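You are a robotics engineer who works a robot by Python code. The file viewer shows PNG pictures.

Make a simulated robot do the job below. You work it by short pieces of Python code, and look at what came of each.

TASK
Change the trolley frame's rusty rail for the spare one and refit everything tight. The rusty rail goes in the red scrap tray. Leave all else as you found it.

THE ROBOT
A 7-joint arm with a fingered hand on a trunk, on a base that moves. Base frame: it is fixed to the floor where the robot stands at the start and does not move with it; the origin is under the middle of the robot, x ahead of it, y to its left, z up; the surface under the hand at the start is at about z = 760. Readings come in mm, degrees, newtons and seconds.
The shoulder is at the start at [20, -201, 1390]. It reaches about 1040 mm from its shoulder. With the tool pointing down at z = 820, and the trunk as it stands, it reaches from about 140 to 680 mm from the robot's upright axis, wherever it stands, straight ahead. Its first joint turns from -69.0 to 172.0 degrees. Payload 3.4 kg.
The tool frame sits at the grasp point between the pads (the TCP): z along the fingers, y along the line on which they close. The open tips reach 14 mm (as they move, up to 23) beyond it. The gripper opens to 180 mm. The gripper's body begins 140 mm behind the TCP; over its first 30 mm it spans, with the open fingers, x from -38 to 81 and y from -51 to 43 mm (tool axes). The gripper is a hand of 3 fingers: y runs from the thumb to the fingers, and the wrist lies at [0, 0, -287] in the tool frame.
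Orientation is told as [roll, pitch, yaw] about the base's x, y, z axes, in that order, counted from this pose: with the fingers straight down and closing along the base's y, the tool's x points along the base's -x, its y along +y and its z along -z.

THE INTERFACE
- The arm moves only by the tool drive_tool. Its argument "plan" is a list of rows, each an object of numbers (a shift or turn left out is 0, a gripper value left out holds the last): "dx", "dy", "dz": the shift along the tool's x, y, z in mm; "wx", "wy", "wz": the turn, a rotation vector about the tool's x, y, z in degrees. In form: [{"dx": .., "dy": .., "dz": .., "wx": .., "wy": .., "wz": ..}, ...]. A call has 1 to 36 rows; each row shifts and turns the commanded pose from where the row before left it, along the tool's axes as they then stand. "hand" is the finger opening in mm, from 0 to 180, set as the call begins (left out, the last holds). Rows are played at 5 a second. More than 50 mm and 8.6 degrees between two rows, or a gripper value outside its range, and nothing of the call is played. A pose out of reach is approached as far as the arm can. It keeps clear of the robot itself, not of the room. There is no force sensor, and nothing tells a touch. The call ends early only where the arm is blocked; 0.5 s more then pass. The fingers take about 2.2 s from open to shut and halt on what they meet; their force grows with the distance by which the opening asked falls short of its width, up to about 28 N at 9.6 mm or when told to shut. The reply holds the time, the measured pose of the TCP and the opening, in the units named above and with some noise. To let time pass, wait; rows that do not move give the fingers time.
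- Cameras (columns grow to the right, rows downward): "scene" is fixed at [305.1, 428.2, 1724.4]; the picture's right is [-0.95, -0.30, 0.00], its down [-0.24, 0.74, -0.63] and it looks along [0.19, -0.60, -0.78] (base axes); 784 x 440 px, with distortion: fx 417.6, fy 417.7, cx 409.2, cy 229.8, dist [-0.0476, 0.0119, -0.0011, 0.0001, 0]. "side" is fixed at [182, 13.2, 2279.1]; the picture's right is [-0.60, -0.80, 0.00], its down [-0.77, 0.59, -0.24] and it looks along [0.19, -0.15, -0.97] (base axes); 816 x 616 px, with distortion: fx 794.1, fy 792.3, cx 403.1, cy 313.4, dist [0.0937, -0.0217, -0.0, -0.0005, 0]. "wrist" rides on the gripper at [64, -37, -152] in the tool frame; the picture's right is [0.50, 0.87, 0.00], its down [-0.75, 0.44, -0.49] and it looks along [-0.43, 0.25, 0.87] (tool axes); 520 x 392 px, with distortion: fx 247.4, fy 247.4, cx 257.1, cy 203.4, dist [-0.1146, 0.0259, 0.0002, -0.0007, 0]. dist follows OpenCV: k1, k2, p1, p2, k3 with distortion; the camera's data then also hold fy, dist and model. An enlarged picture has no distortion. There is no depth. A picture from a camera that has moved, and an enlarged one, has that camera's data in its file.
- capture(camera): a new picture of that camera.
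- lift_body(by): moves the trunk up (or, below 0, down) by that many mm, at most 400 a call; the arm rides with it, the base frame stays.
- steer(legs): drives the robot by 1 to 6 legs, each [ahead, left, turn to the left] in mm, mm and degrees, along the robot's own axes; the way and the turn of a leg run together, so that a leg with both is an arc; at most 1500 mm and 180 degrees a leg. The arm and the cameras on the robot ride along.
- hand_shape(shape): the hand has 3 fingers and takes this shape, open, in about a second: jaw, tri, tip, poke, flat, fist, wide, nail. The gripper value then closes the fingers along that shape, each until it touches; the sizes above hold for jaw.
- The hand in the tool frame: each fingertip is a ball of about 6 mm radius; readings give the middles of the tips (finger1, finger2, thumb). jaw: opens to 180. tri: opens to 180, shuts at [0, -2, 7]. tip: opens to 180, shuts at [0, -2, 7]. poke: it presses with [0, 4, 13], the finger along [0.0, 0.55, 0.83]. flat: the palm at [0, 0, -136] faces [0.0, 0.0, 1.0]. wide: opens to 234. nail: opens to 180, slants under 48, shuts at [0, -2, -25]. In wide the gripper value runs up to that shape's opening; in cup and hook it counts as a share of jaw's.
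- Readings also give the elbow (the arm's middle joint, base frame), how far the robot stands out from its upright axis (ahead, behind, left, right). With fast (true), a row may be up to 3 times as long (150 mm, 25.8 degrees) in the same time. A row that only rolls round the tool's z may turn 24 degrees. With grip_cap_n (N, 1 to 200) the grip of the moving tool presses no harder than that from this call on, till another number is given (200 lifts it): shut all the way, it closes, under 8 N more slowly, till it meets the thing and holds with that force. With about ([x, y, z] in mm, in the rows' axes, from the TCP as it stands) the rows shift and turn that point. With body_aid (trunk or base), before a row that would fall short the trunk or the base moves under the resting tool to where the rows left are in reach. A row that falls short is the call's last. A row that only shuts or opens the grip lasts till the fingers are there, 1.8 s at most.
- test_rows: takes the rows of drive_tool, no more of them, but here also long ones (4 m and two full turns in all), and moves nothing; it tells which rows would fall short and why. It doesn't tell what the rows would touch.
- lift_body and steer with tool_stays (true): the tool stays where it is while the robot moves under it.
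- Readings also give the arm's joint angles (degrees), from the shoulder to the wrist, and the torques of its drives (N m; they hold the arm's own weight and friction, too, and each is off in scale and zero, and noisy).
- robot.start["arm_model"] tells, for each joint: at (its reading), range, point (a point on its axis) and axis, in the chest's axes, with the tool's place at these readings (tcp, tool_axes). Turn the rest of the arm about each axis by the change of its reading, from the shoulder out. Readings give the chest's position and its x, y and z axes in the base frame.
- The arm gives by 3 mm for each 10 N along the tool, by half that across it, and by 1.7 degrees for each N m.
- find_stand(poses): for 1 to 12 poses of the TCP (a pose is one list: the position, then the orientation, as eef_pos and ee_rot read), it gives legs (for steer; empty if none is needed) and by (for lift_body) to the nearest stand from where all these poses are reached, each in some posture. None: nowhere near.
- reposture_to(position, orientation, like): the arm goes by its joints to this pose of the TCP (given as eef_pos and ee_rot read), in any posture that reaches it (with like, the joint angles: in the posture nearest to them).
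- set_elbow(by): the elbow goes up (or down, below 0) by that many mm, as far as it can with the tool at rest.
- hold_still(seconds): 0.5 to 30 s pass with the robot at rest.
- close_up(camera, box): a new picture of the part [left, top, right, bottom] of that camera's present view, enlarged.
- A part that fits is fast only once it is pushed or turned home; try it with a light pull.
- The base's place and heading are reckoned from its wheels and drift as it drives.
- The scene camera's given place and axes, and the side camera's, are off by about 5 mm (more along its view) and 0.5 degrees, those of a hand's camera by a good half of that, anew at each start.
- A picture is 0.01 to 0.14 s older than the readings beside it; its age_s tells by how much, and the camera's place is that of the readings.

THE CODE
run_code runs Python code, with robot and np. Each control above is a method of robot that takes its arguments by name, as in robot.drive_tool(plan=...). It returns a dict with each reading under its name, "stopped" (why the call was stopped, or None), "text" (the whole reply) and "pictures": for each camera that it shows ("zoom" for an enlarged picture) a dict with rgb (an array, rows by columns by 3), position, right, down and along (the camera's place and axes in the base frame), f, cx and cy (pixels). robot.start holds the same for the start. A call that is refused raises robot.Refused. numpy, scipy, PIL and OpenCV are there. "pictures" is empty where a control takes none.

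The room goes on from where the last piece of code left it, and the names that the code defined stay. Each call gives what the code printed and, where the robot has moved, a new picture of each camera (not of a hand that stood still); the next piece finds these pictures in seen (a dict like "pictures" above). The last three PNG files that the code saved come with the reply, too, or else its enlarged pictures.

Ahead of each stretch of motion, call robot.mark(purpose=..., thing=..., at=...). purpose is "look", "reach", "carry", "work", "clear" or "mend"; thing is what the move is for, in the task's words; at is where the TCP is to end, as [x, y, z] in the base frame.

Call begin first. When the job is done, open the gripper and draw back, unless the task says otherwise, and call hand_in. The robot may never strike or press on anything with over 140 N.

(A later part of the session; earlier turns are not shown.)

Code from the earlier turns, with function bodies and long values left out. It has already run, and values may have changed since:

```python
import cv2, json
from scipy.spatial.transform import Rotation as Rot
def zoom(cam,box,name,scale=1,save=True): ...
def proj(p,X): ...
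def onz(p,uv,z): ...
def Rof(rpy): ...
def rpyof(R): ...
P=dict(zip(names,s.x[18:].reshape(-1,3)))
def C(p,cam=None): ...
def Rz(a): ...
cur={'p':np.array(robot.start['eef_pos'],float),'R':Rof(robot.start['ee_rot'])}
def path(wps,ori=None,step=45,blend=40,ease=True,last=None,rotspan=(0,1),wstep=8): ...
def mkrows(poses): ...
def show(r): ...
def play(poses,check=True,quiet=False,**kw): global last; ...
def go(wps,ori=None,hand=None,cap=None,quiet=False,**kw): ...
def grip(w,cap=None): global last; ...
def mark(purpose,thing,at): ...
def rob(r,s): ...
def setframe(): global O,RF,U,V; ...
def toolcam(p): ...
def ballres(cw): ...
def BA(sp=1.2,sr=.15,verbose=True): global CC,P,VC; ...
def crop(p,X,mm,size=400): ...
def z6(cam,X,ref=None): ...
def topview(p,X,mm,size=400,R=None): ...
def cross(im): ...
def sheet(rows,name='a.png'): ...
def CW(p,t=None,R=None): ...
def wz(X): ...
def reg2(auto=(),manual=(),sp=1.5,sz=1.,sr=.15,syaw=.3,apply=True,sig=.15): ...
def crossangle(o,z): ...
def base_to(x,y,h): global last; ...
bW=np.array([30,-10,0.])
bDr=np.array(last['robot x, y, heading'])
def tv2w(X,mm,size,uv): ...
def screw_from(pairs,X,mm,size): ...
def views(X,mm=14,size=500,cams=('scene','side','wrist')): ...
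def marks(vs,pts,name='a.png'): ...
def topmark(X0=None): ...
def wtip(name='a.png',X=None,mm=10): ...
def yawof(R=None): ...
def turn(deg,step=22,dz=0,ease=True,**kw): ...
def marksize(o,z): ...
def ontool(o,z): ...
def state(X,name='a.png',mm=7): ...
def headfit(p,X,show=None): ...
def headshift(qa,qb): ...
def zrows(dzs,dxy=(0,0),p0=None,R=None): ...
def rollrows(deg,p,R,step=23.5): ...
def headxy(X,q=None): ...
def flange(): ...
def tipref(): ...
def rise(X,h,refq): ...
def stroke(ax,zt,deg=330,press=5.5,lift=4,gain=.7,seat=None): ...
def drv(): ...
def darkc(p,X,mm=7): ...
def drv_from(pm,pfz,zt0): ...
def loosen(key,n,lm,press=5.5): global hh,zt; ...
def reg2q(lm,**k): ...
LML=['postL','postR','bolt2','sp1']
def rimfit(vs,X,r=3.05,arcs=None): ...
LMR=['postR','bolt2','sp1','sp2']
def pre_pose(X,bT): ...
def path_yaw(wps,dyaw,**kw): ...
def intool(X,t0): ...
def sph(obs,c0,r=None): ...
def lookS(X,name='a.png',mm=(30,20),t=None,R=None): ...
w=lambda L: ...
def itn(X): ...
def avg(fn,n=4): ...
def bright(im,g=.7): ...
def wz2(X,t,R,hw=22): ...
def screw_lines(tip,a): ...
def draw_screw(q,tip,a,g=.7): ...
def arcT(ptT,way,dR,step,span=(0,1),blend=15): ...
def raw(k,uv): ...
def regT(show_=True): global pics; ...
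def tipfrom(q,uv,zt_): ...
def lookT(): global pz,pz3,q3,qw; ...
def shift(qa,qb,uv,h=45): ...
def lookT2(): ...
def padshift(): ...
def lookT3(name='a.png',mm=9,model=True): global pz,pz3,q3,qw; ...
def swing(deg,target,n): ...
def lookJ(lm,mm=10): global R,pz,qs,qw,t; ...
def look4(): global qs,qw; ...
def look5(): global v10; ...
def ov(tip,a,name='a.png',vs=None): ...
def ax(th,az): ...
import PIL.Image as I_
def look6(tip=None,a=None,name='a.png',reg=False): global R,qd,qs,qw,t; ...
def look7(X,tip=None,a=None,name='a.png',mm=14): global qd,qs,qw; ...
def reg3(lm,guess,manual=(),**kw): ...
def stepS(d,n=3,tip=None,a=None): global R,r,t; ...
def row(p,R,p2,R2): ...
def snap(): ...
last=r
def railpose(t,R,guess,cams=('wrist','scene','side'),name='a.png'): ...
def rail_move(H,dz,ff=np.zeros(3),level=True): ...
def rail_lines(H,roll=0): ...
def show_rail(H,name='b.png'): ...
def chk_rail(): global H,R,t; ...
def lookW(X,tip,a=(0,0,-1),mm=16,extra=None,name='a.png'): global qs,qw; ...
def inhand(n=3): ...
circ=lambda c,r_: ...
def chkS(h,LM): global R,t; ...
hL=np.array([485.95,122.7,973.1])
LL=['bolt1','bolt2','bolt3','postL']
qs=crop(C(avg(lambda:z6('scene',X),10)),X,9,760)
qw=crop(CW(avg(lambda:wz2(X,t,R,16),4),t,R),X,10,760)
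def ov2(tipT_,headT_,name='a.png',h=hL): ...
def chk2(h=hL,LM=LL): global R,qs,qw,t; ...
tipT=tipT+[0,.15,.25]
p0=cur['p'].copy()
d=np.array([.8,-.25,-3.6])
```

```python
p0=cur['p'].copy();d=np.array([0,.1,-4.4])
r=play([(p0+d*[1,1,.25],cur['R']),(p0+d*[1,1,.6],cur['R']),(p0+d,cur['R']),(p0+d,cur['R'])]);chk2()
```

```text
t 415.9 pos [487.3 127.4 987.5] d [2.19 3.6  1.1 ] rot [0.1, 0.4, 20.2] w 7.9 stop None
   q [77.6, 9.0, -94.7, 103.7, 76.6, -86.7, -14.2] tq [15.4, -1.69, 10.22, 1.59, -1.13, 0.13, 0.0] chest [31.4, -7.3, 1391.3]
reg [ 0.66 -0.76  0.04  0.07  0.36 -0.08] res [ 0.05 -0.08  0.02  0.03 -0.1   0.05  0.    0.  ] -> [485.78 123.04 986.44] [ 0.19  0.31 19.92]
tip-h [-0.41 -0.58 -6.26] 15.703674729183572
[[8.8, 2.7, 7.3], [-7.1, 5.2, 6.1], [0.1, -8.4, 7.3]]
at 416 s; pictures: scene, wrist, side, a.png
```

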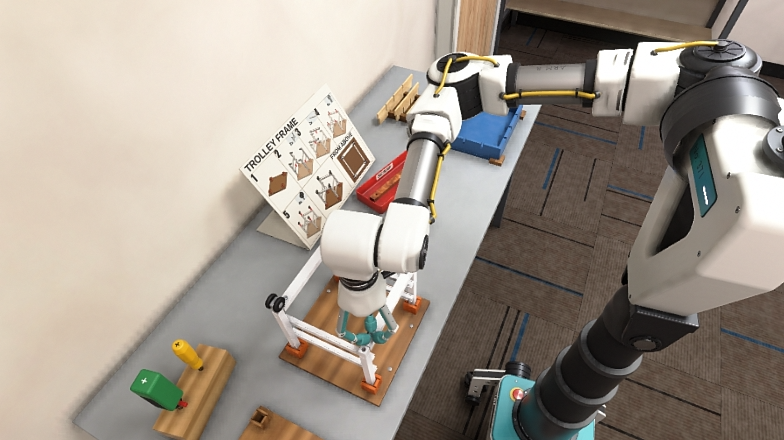

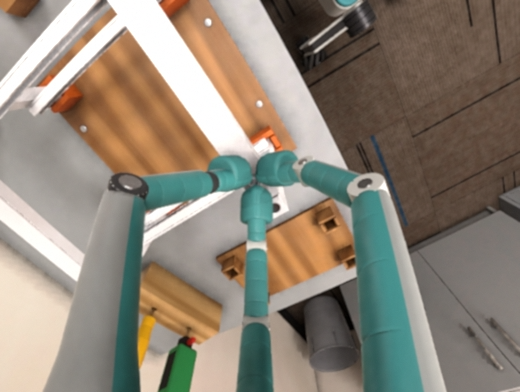

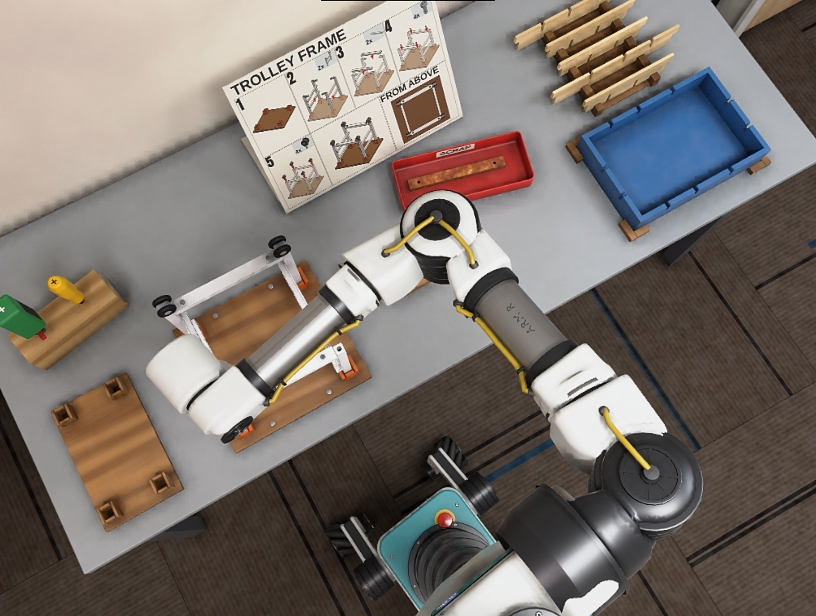

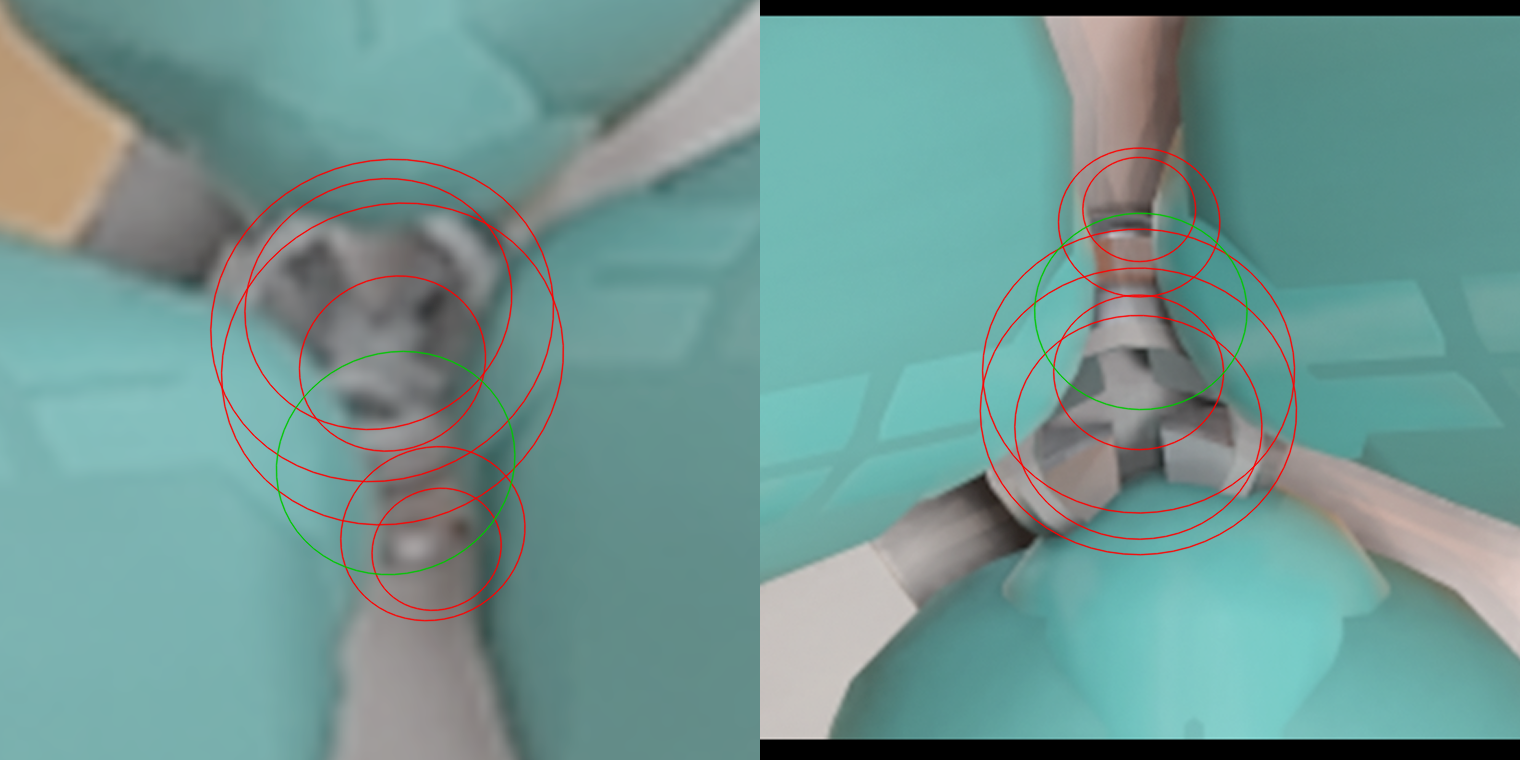

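```python
mark('clear','left screw',cur['p']+[0,0,30]);r=grip(24)
t,R=reg2(LL,sp=3,sz=3,sr=.4,syaw=.4,apply=False)
lookW(hL+[0,0,5],np.r_[P['scL'][:2],981.2-15.4],mm=12,extra=[circ(hL,3.15)]);print(rimfit([qw,qs],np.r_[P['scL'][:2],981.2]))
print(bW,bDr,LML,LMR,last['robot x, y, heading'])
```

```text
t 417.3 pos [487.3 127.7 987.5] d [2.19 3.9  1.1 ] rot [0.1, 0.3, 20.2] w 23.8 stop None
   q [77.6, 9.0, -94.7, 103.7, 76.6, -86.7, -14.2] tq [15.79, -1.57, 10.32, 1.47, -1.0, -0.11, -0.01] chest [31.3, -7.2, 1391.3]
   tips [[16.2, 8.7, 6.8], [-15.7, 9.1, 7.2], [0.3, -17.8, 7.0]]
reg [ 0.57 -0.41 -0.02  0.06  0.32 -0.07] res [ 0.05 -0.1   0.03  0.02 -0.12  0.09  0.01 -0.  ] -> [485.68 123.39 986.38] [ 0.17  0.28 19.93]
(array([486.02, 122.63, 981.41]), 0.10787184637894232)
[ 30. -10.   0.] [145.1 128.   25.1] ['postL', 'postR', 'bolt2', 'sp1'] ['postR', 'bolt2', 'sp1', 'sp2'] [28.6, -6.5, 0.0]
at 417 s; pictures: scene, wrist, side, a.png
```

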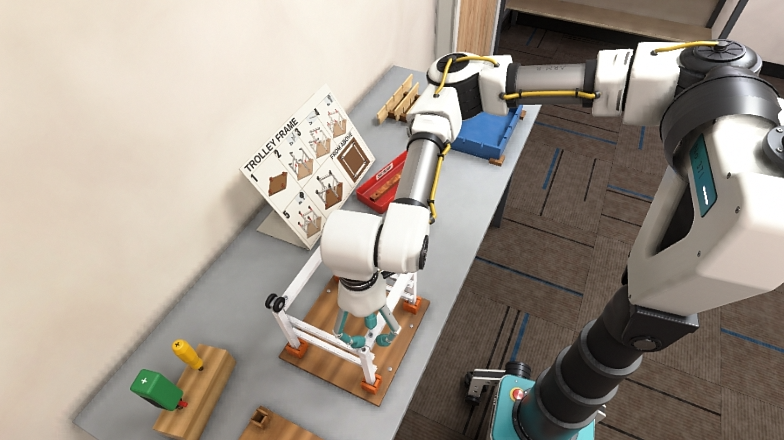

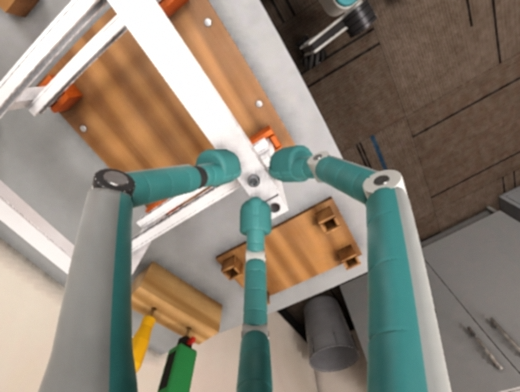

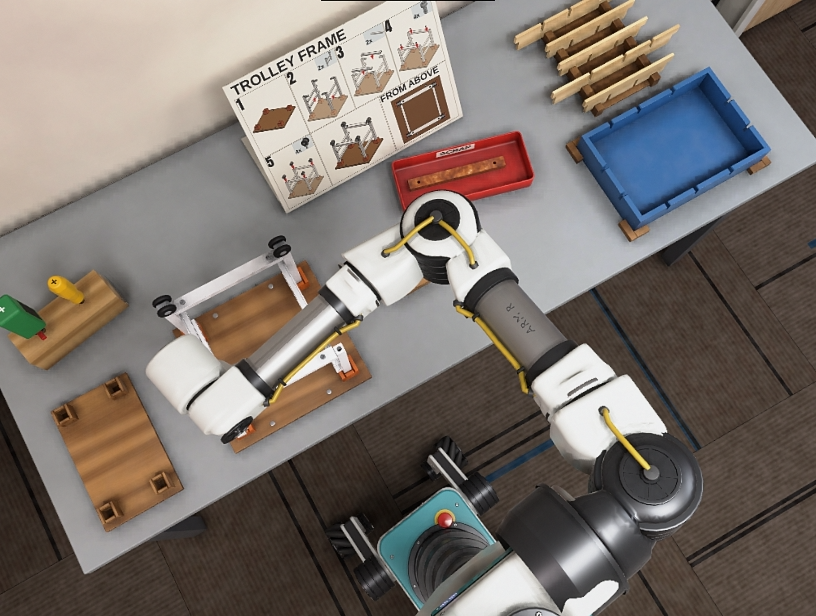

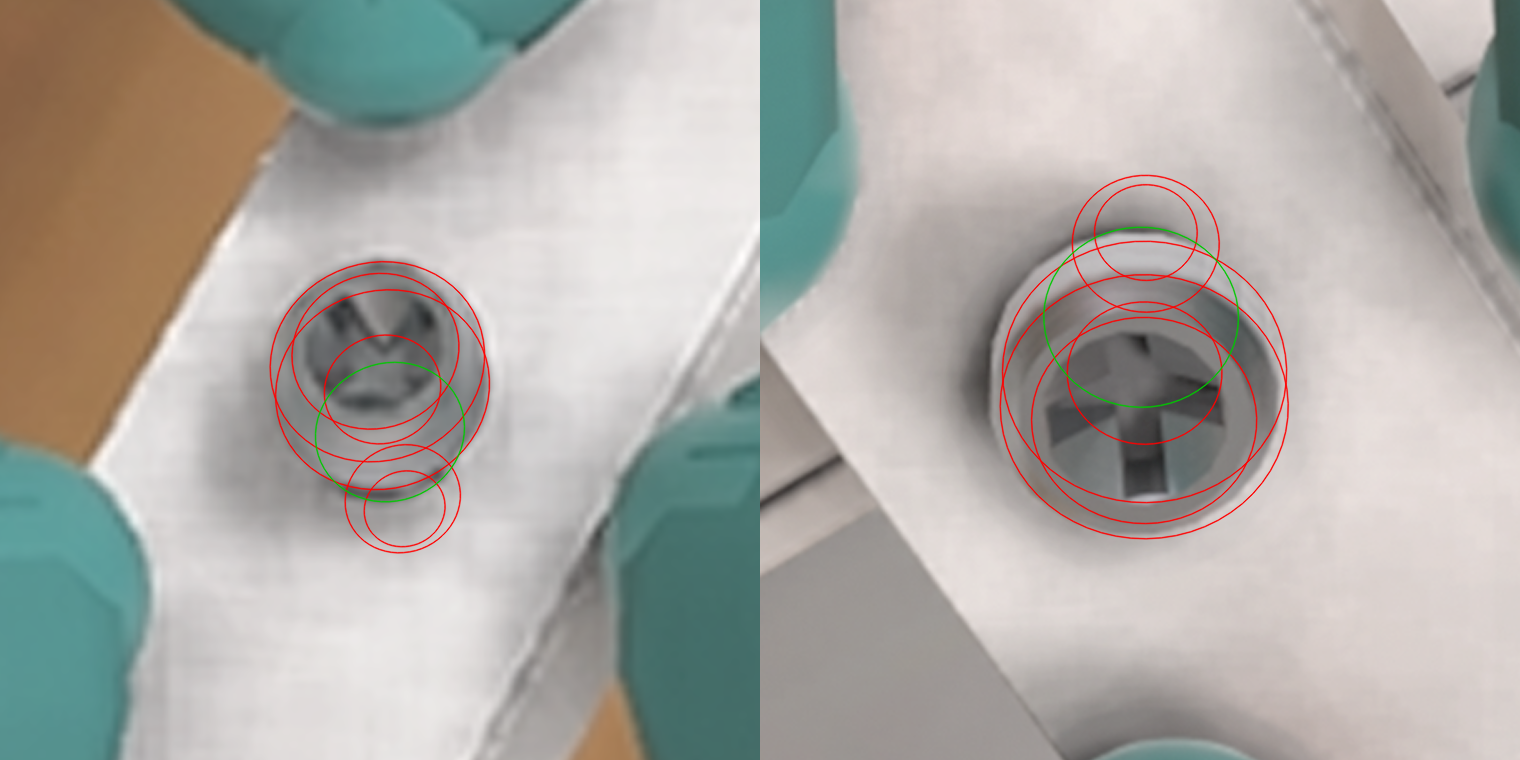

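```python
cur['p']=t.copy();p0=cur['p'].copy();mid=np.array([615,168,1068.])
ps=path_yaw([p0+[0,0,70],mid],45,blend=45,rotspan=(.15,1));print(len(ps),robot.test_rows(plan=mkrows(ps))['text'])
mark('reach','the yellow screwdriver',[850,249,920]);r=play(ps,hand=50,grip_cap_n=200)
def base_stay(x,y,h):
    global last
    b0=np.array(last['robot x, y, heading']);r0=last;th=h-b0[2];k=np.sinc(np.radians(th)/2/np.pi)
    leg=(Rz(-(b0[2]+th/2))@[x-b0[0],y-b0[1],0])[:2]/k
    last=r=robot.steer(legs=[[round(float(leg[0]),1),round(float(leg[1]),1),round(float(th),1)]],tool_stays=True)
    show(r);print('base',r['robot x, y, heading'],'tcp moved',np.array(r['eef_pos'])-r0['eef_pos'],np.array(r['ee_rot'])-r0['ee_rot'])
    if r['stopped']: print(r['text'])
    return r
r=base_stay(*bDr);print(r['text'][:600])
```

```text
9 every row is in reach
fingertips at the last pose, as now bent (base frame): [[602.0, 162.0, 1059.0], [615.0, 191.0, 1059.0], [633.0, 165.0, 1059.0]]
t 419.9 pos [ 616.9  174.1 1067.6] d [ 1.9  6.1 -0.4] rot [0.3, 0.3, 65.0] w 48.9 stop None
   q [85.4, -4.5, -89.2, 70.1, 85.4, -89.8, -80.0] tq [17.93, -1.15, 8.95, 0.22, -1.19, 0.03, 0.04] chest [32.3, -6.3, 1393.3]
t 424.2 pos [ 619.9  168.2 1066.6] d [ 4.9  0.2 -1.4] rot [0.2, 0.3, 64.6] w 48.9 stop None
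   q [84.3, 52.4, -89.7, 130.9, 84.7, -89.6, -51.2] tq [12.69, 0.85, 9.32, 0.0, -0.91, -0.19, 0.04] chest [152.5, 126.4, 1391.3]
base [142.8, 131.8, 24.9] tcp moved [ 3.  -5.9 -1. ] [-0.1  0.  -0.4]
time: 424.2
eef_pos: [619.9, 168.2, 1066.6]
ee_rot: [0.2, 0.3, 64.6]
gripper_width: 48.9
shape: jaw
fingertips: [[27.2, 15.7, 6.9], [-26.8, 15.7, 8.2], [-0.5, -31.9, 8.4]]
joint angles: [84.3, 52.4, -89.7, 130.9, 84.7, -89.6, -51.2]
joint torques: [12.69, 0.85, 9.32, 0.0, -0.91, -0.19, 0.04]
elbow: [600.1, -193.6, 1363.0]
trunk travel left (down, up): [-497.0, 45.0]
robot x, y, heading: [142.8, 131.8, 24.9]
stands out: [505.0, 271.0, 267.0, 560.0]
chest position: [152.5, 126.4, 1391.3]
chest axes: [[0.9075, 0.4199, -0.0044], [-0.4199, 0.9076, 0.0043], [0.0058, -0.0021, 1.0]]
at 424 s; pictures: scene, wrist, side
```

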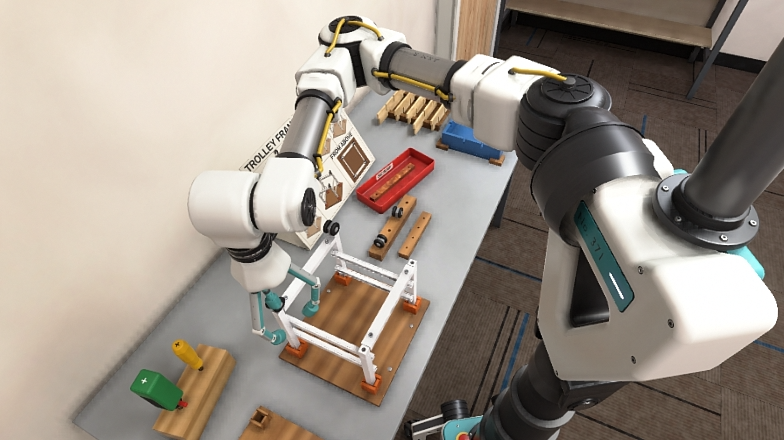

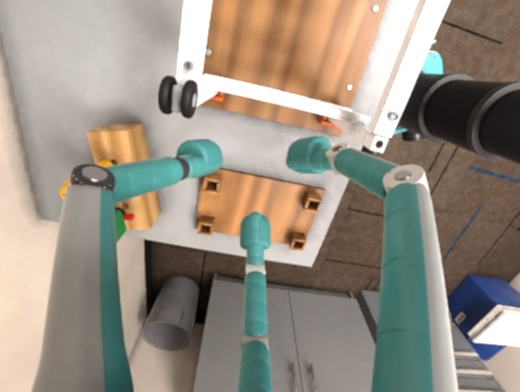

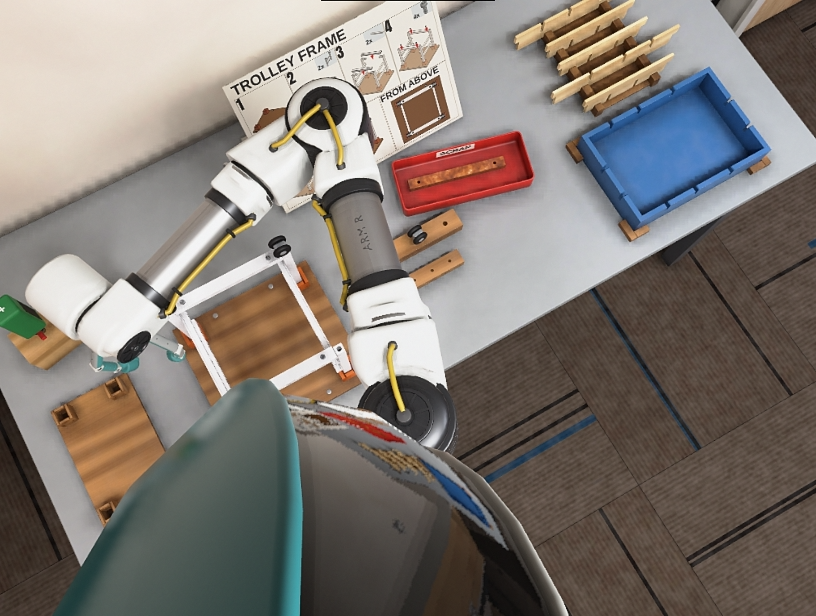

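```python
cur['p']=cur['p']+[1.5,-3,-1]
t,R=reg2(['postL','bolt1','bolt3'],sp=6,sz=2,sr=.3,syaw=.6,apply=False);cur['p']=t.copy()
t,R=reg2(['postL','bolt1','bolt3'],sp=3,sz=2,sr=.3,syaw=.6,apply=True);print(np.array(last['eef_pos'])-t)
q=crop(C(avg(lambda:z6('scene',P['ytop']),3)),P['ytop']-[0,0,30],50,600)
o=darkc(C(z6('scene',P['ytop'])),P['ytop'],13);print(onz(o[0],o[1],958.3),P['ytop'],crossangle(o,958))
sheet([[q['rgb'],topview(C(z6('scene',P['ytop'])),P['ytop'],30,600)]])
```

```text
skip bolt1
reg [ 3.15  3.05 -0.19 -0.36  0.41 -0.27] res [-0.03  0.01  0.03 -0.01] -> [ 619.65  168.05 1066.81] [ 0.22  0.5  64.73]
skip bolt1
reg [ 0.01  0.1  -0.13 -0.35  0.42 -0.23] res [-0.03  0.01  0.03 -0.01] -> [ 619.66  168.15 1066.69] [ 0.23  0.49 64.77]
[ 0.24  0.05 -0.09]
[849.94 248.65 958.3 ] [849.95 248.68 958.33] 3.7844354860761986
at 424 s; pictures: a.png
```

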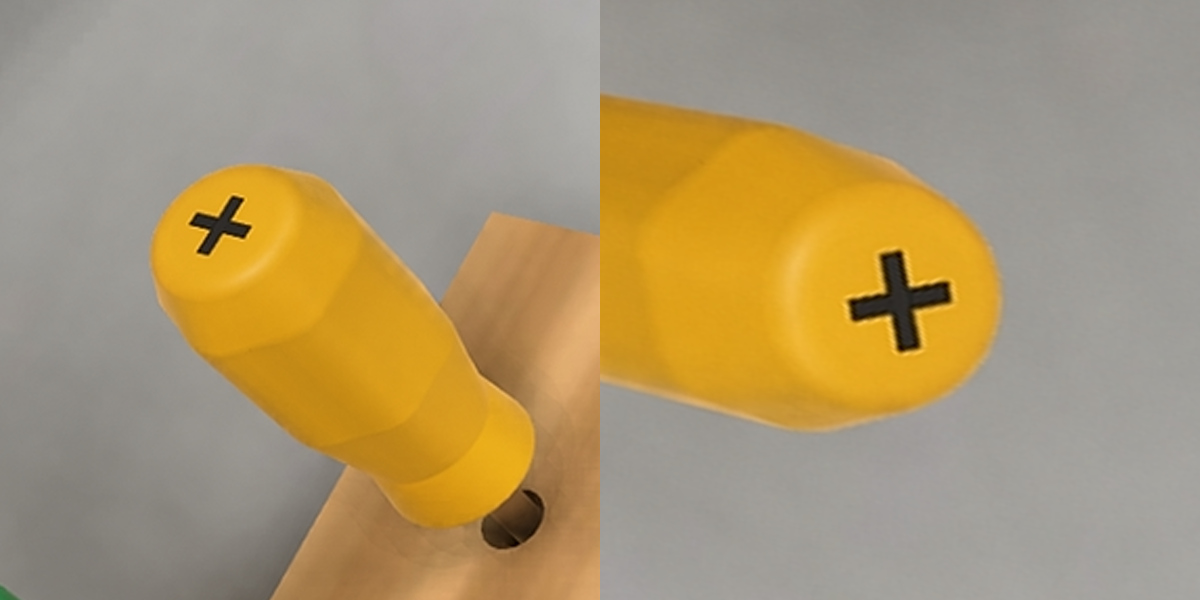

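```python
axD=P['ytop']-P['yhole'];axD/=np.linalg.norm(axD);GD=P['ytop']+axD*(920-P['ytop'][2])/axD[2]
tilt=Rot.from_rotvec(np.cross([0,0,1.],axD)).as_matrix();RD=tilt@Rof([-.2,-.4,93.8]);print(GD,rpyof(RD))
hov=GD+axD*72
ps=path([[790,228,1068],hov+[0,0,35],hov],RD,blend=[60,30],rotspan=(0,.85));print(robot.test_rows(plan=mkrows(ps+[(GD+axD*36,RD),(GD,RD)]))['text'])
r=play(ps)
pw=zoom('wrist',[160,60,360,211],'tmp',1,False);q=CW(pw);im=q['rgb'].copy()
for k in ['ytop','gtop','blkc','blkc2','blkc3','yhole']:
    c=proj(q,P[k]);print(k,c.round(1));cv2.drawMarker(im,tuple(int(round(v)) for v in c),(255,0,0),cv2.MARKER_CROSS,7,1)
I_.fromarray(im).resize((1040,784),I_.BICUBIC).save('a.png')
```

```text
[850.59 249.28 920.  ] [-1.21 -1.24 93.81]
every row is in reach
fingertips at the last pose, as now bent (base frame): [[836.0, 220.0, 912.0], [832.0, 274.0, 911.0], [882.0, 251.0, 912.0]]
t 426.6 pos [848.1 247.1 991.7] d [-1.29 -1.05 -0.28] rot [-0.8, -1.0, 93.8] w 49.2 stop None
   q [80.3, 30.7, -91.0, 75.9, 82.5, -80.9, -113.0] tq [18.57, 2.07, 9.27, 0.5, -1.19, 0.05, 0.0] chest [151.6, 126.6, 1391.8]
ytop [247.1 285.5]
gtop [122.4 519.3]
blkc [239.2  56. ]
blkc2 [365.1 135.6]
blkc3 [ 87.8 369.5]
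yhole [249.8 195.1]
at 427 s; pictures: scene, wrist, side, a.png
```

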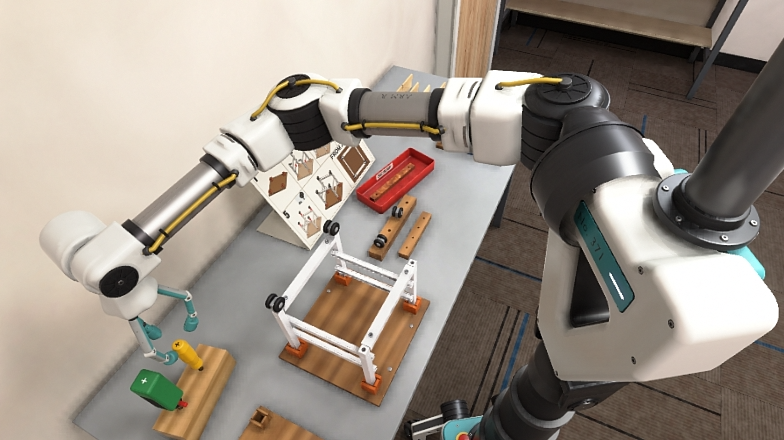

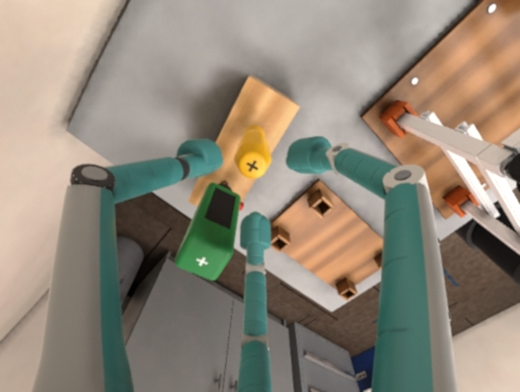

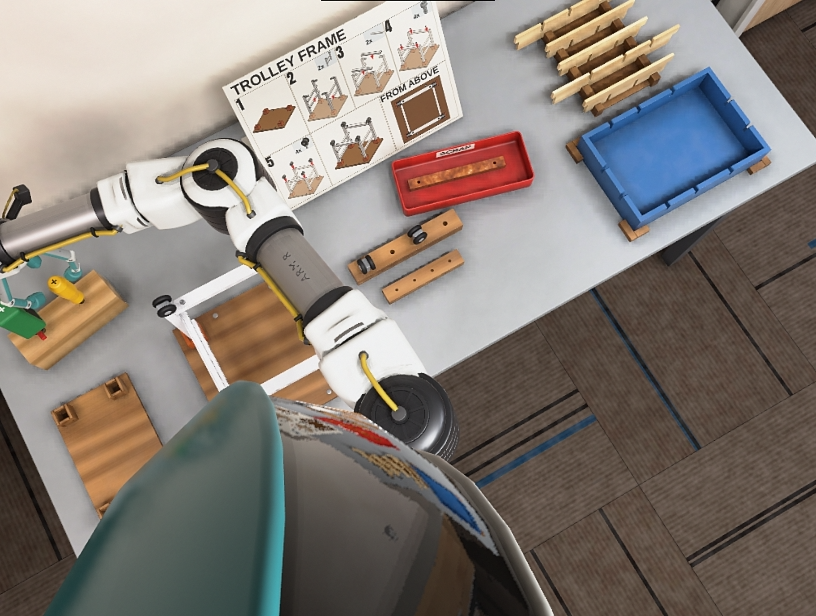

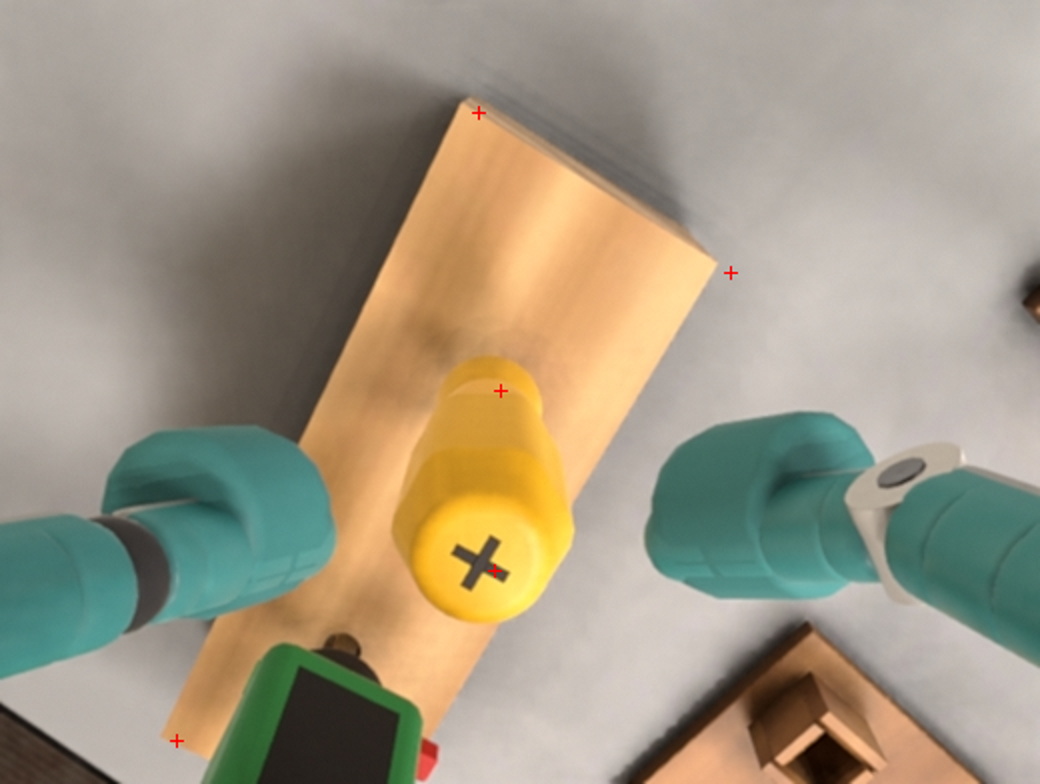

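```python
man=[('ytop',pw,(239.75,281.25)),('blkc',pw,(231.75,50.25)),('blkc2',pw,(357.75,131.75)),('blkc3',pw,(81.25,367.25))]
t,R=reg2(['bolt3'],man,sp=4,sz=2,syaw=.5,sr=.4,sig=.3,apply=False);print(t-cur['p'])
cur['p']=t.copy()
r=go([GD+axD*40,GD],step=22,blend=15)
o=darkc(CW(wz(P['ytop'])),P['ytop'],12);print('top seen at',onz(o[0],o[1],958.3)-P['ytop'])
q=crop(C(z6('scene',GD)),GD,70,700);sheet([[q['rgb']]])
```

```text
bad bolt3 2.12
reg [-2.71  0.06 -0.39 -0.11  0.46  0.03] res [-0.09 -0.05 -0.08  0.41  0.29 -0.27 -0.09 -0.07] -> [846.68 248.21 991.59] [-0.75 -1.16 93.84]
[-2.71  0.06 -0.39]
t 428.2 pos [854.  248.8 918.8] d [ 3.41 -0.48 -1.2 ] rot [-0.8, -1.1, 93.8] w 49.2 stop None
   q [74.5, 27.4, -91.8, 68.9, 79.4, -75.4, -115.9] tq [18.65, 2.32, 8.58, 0.81, -1.13, 0.06, 0.01] chest [151.5, 126.5, 1391.8]
top seen at [-1.03 -0.39 -0.03]
at 428 s; pictures: scene, wrist, side, a.png
```

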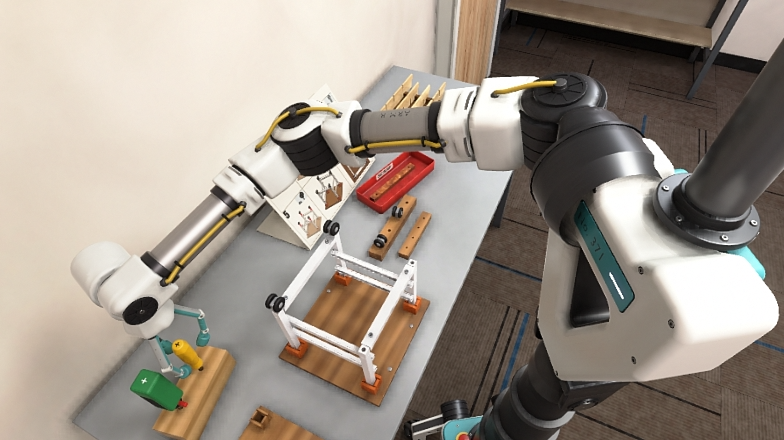

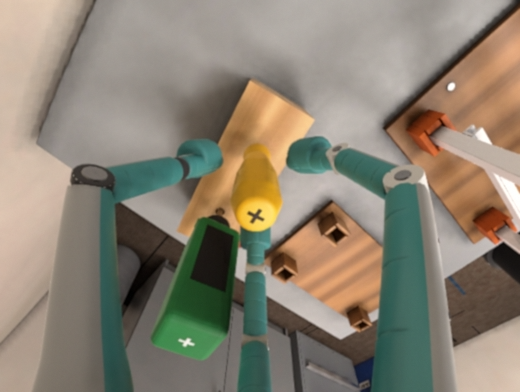

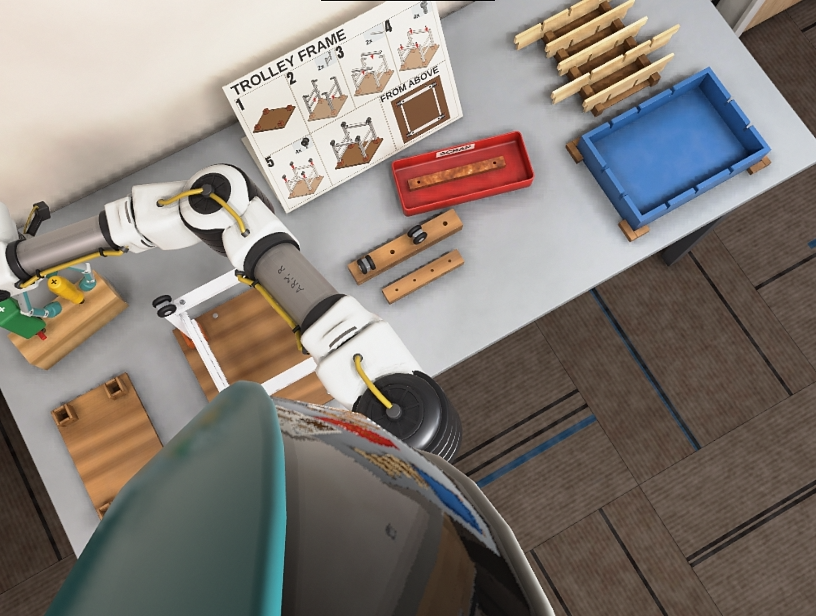

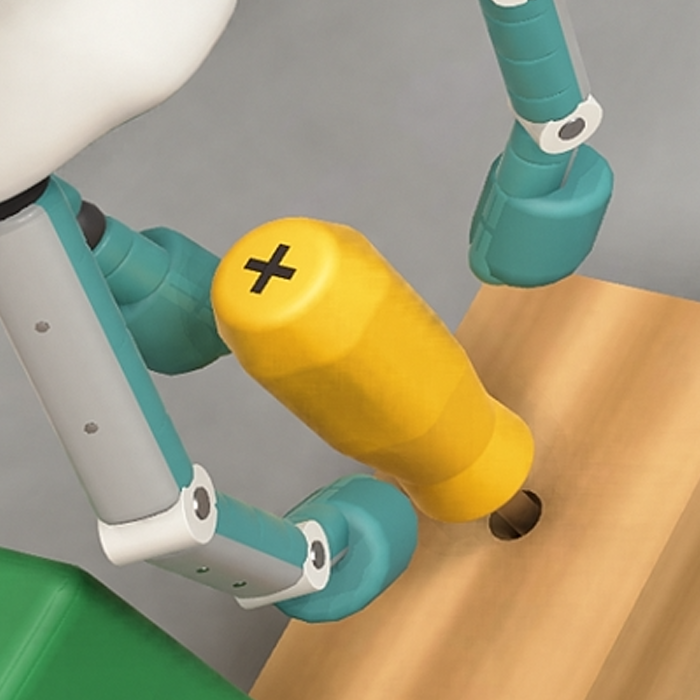

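```python
r=grip(20.5)
yawA=166.;p0=cur['p'].copy();R0D=cur['R'].copy();hovL=np.r_[P['scL'][:2],981.2+151+14]
mark('carry','the yellow screwdriver to the left screw',hovL)
mid=np.array([600,185,1180.])
ps=path([p0+axD*100,p0+axD*100+[0,0,125],[735,240,1180],mid],Rof([-.2,-.35,yawA]),blend=[20,60,70],step=42,rotspan=(.2,1));print([p[0].round() for p in ps])
r=play(ps);print(r['fingertips'])
tipT,top,e=drv();print(tipT,top,e)
```

```text
t 430.2 pos [852.5 249.7 918.9] d [ 1.91  0.42 -1.1 ] rot [-0.8, -1.1, 93.8] w 25.4 stop None
   q [74.5, 27.5, -91.8, 69.1, 79.4, -75.5, -115.8] tq [19.6, 2.44, 8.98, 0.74, -1.25, -0.05, 0.02] chest [151.7, 126.6, 1391.8]
   tips [[15.8, 9.9, 6.7], [-14.0, 9.4, 6.0], [-0.3, -16.0, 5.9]]
[array([850., 249., 936.]), array([850., 249., 968.]), array([ 849.,  248., 1007.]), array([ 849.,  248., 1047.]), array([ 849.,  248., 1087.]), array([ 840.,  247., 1125.]), array([ 813.,  245., 1153.]), array([ 776.,  242., 1167.]), array([ 738.,  236., 1175.]), array([ 700.,  225., 1179.]), array([ 663.,  211., 1180.]), array([ 632.,  198., 1180.]), array([ 611.,  189., 1180.]), array([ 600.,  185., 1180.])]
t 433.6 pos [ 601.3  186.3 1182.3] d [1.3 1.3 2.3] rot [0.5, -0.5, 165.8] w 25.6 stop None
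   q [95.1, 48.9, -81.1, 130.6, 101.4, -97.8, -148.3] tq [13.3, -0.89, 9.91, -2.48, -1.02, -0.15, -0.04] chest [152.2, 125.7, 1390.2]
[[14.9, 8.8, 6.4], [-14.0, 9.4, 6.0], [-0.3, -16.0, 5.9]]
[  0.98  -1.84 149.03] [  1.64   1.41 -41.24] 0.07370177835082004
at 434 s; pictures: scene, wrist, side, 2318_zoom.png, 2319_zoom.png
```

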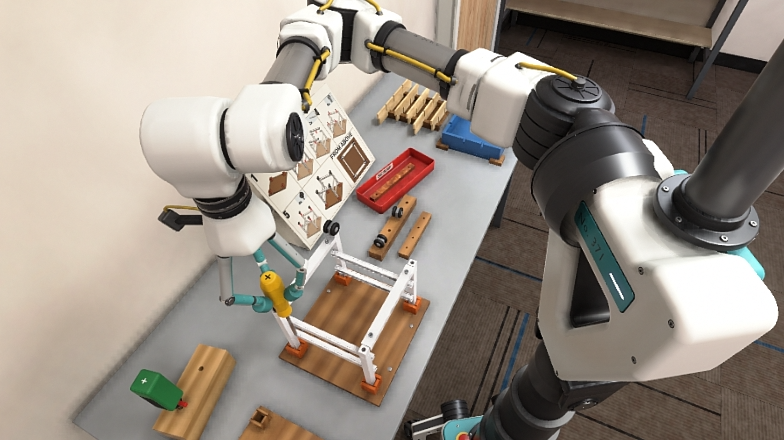

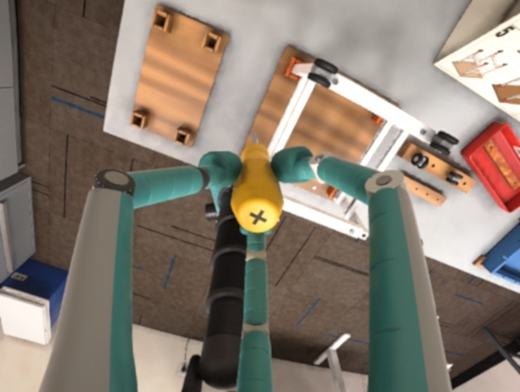

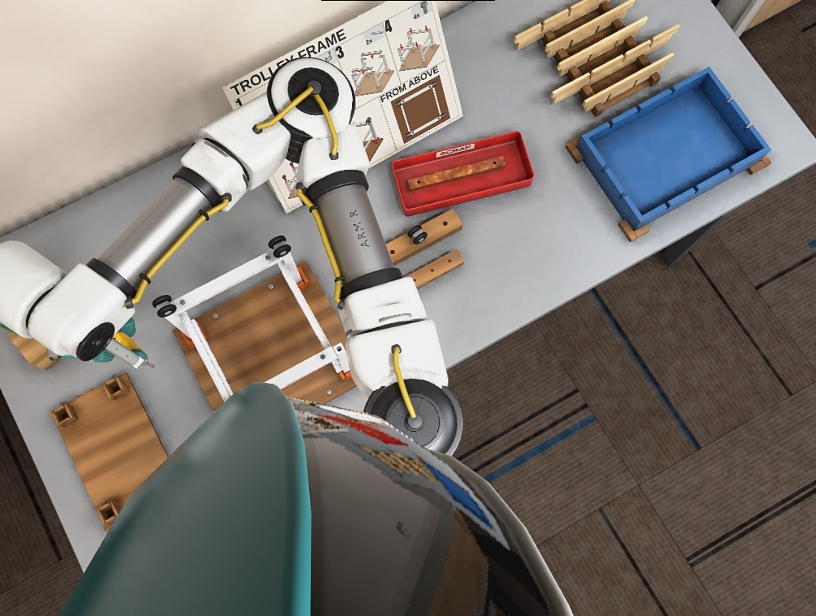

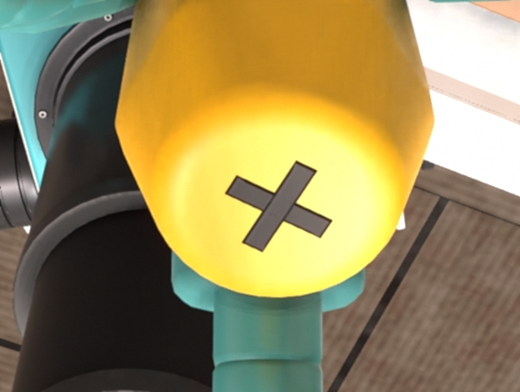

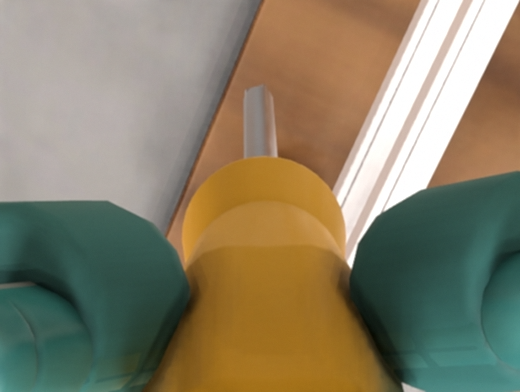

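```python
hovR=np.r_[P['scR'][:2],981.2+151+14];mark('carry','the yellow screwdriver to the right screw',hovR)
r=base_to(*bW)
t,R=reg2(['postR','postL','bolt1','bolt2','bolt3','cb2','cb4','sb3','sb4'],sp=6,sz=2,sr=.4,syaw=.6,apply=False);print(t-cur['p'],np.array(last['eef_pos'])-t)
```

```text
t 435.9 pos [ 471.5 -150.8 1182.9] d [1.3 1.3 2.9] rot [0.2, -0.5, 141.0] w 25.5 stop None
   q [95.0, 49.0, -81.0, 130.7, 101.2, -97.6, -148.4] tq [13.01, -1.5, 9.63, -2.11, -1.05, -0.07, 0.02] chest [36.3, -15.6, 1390.6]
base [31.7, -9.7, 0.1]
bad bolt1 0.69
skip bolt2
reg [-1.25 -2.24  1.88 -0.21  0.32 -0.27] res [ 0.02 -0.06  0.13 -0.05 -0.25  0.03 -0.14  0.1   0.11 -0.15 -0.04  0.11  0.1   0.02] -> [ 468.95 -154.34 1181.88] [  0.16  -0.47 140.93]
[-1.25 -2.24  1.88] [2.55 3.54 1.02]
at 436 s; pictures: scene, wrist, side, 2327_zoom.png, 2328_zoom.png, 2329_zoom.png
```

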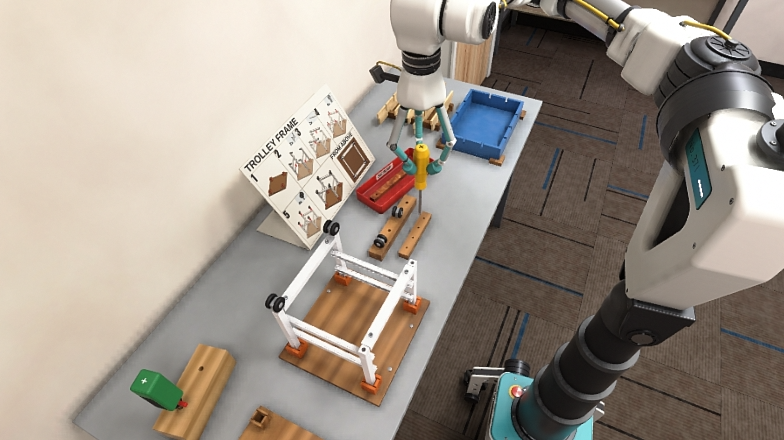

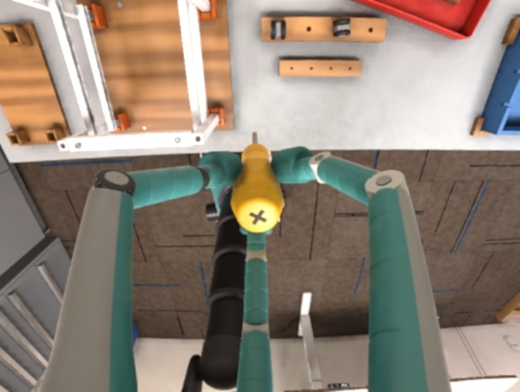

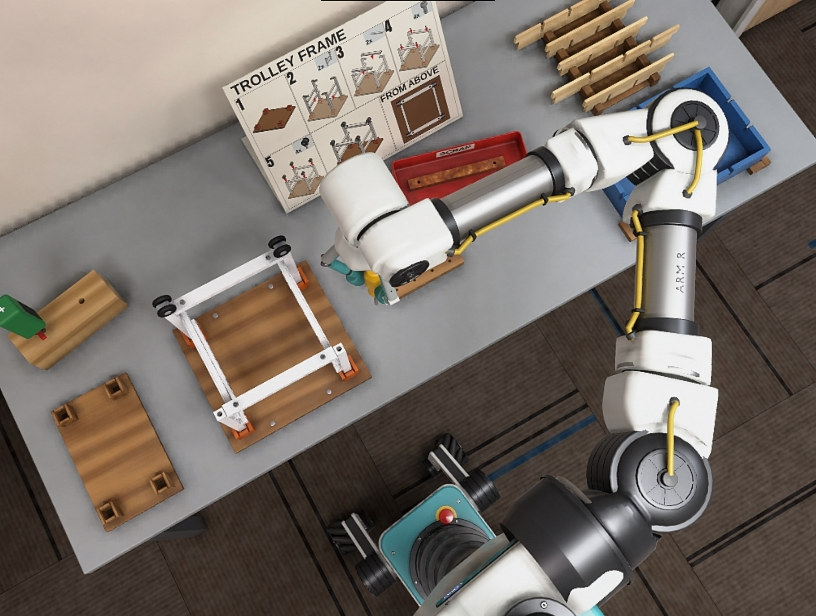

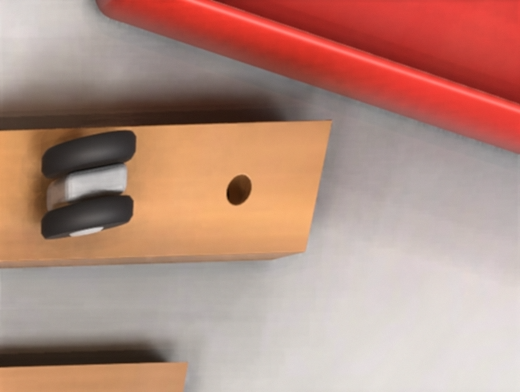

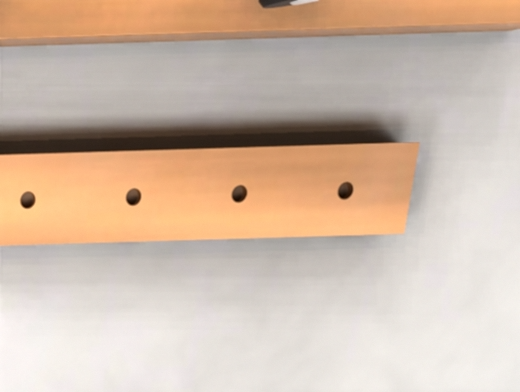

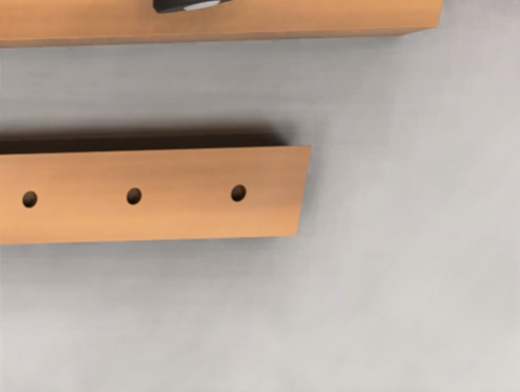

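```python
print([j['range'] for j in robot.start['arm_model']['joints']] if 'joints' in robot.start['arm_model'] else robot.start['arm_model'])
cur['p']=t.copy();cur['R']=Rz(-.27)@cur['R']
tipT,top,e=drv();tipT[2]+=2;print(tipT)
def Rv(yaw): return Rot.from_rotvec(np.radians([.2,-.33,0])).as_matrix()@Rof([0,0,yaw])
yawA=160.;hv=np.r_[P['scR'][:2],981.2+7]-Rof([0,0,yawA])@tipT;print(hv)
ps=path([hv+[0,0,32],hv],Rv(yawA),blend=25,step=35,rotspan=(0,.8))
r=play(ps);print(r["joints allow a turn about the tool's z of"])
LMR=['postR','postL','bolt1','bolt3','cb2','cb4','sb3','sb4']
t,R=reg2(LMR,sp=3,sz=3,sr=.4,syaw=.4,apply=False);tipT,top,e=drv();tipT[2]+=2;tp=t+R@tipT;SR=np.r_[P['scR'][:2],981.2];print(tipT,tp-SR)
def vw(X,mm=10,size=600): return [crop(C(avg(lambda:z6('scene',X),3)),X,mm,size),crop(C(avg(lambda:z6('side',X),3)),X,mm,size),crop(CW(wz2(X,t,R,16),t,R),X,mm,size)]
vs=vw(SR+[0,0,3]);marks(vs,[tp,SR])
```

```text
{'at': [63.4, 103.37, -49.79, 125.04, 102.74, -98.18, -65.39], 'range': [[-66.0, 170.0], [-23.0, 147.0], [-147.0, 147.0], [2.0, 144.0], [-164.0, 164.0], [-115.0, 115.0], [-172.0, 172.0]], 'point': [[18.7, -117.3, 1.3], [18.7, -192.3, 1.8], [-5.2, -304.5, 14.4], [-30.3, -572.0, 51.8], [84.1, -553.6, 75.0], [328.9, -513.7, 109.5], [329.1, -514.4, 54.5]], 'axis': [[0.0, -1.0, 0.0063], [-0.447, -0.0056, -0.8945], [-0.2069, -0.9722, 0.1094], [-0.2205, 0.1553, 0.9629], [0.8992, 0.4149, 0.139], [0.4173, -0.9087, 0.0131], [0.0025, -0.0133, -0.9999]], 'slides': [False, False, False, False, False, False, False], 'tcp': [329.7, -517.5, -177.7], 'tool_axes': [[-1.0, -0.001, -0.0025], [-0.001, 0.9999, -0.0133], [0.0025, -0.0133, -0.9999]]}
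[  0.86  -1.75 150.54]
[ 462.92  -37.28 1138.74]
t 438.5 pos [ 465.5  -33.4 1137.4] d [ 2.58  3.88 -1.34] rot [-0.1, -0.2, 160.1] w 24.6 stop None
   q [90.8, 32.6, -84.5, 127.4, 94.1, -94.3, -155.0] tq [14.26, 0.71, 9.95, -0.85, -1.22, -0.04, -0.06] chest [37.4, -13.6, 1389.5]
[330.0, -10.0]
bad bolt3 1.67
reg [-0.06  0.5  -1.28 -0.08  0.54  0.03] res [-0.02  0.06  0.14 -0.11 -0.42  0.6   0.14  0.05  0.09 -0.03 -0.04 -0.   -0.12 -0.1 ] -> [ 462.86  -36.77 1137.46] [ -0.04  -0.24 160.03]
[  0.88   0.66 150.92] [-1.43 -1.45  5.34]
at 439 s; pictures: scene, wrist, side, a.png
```

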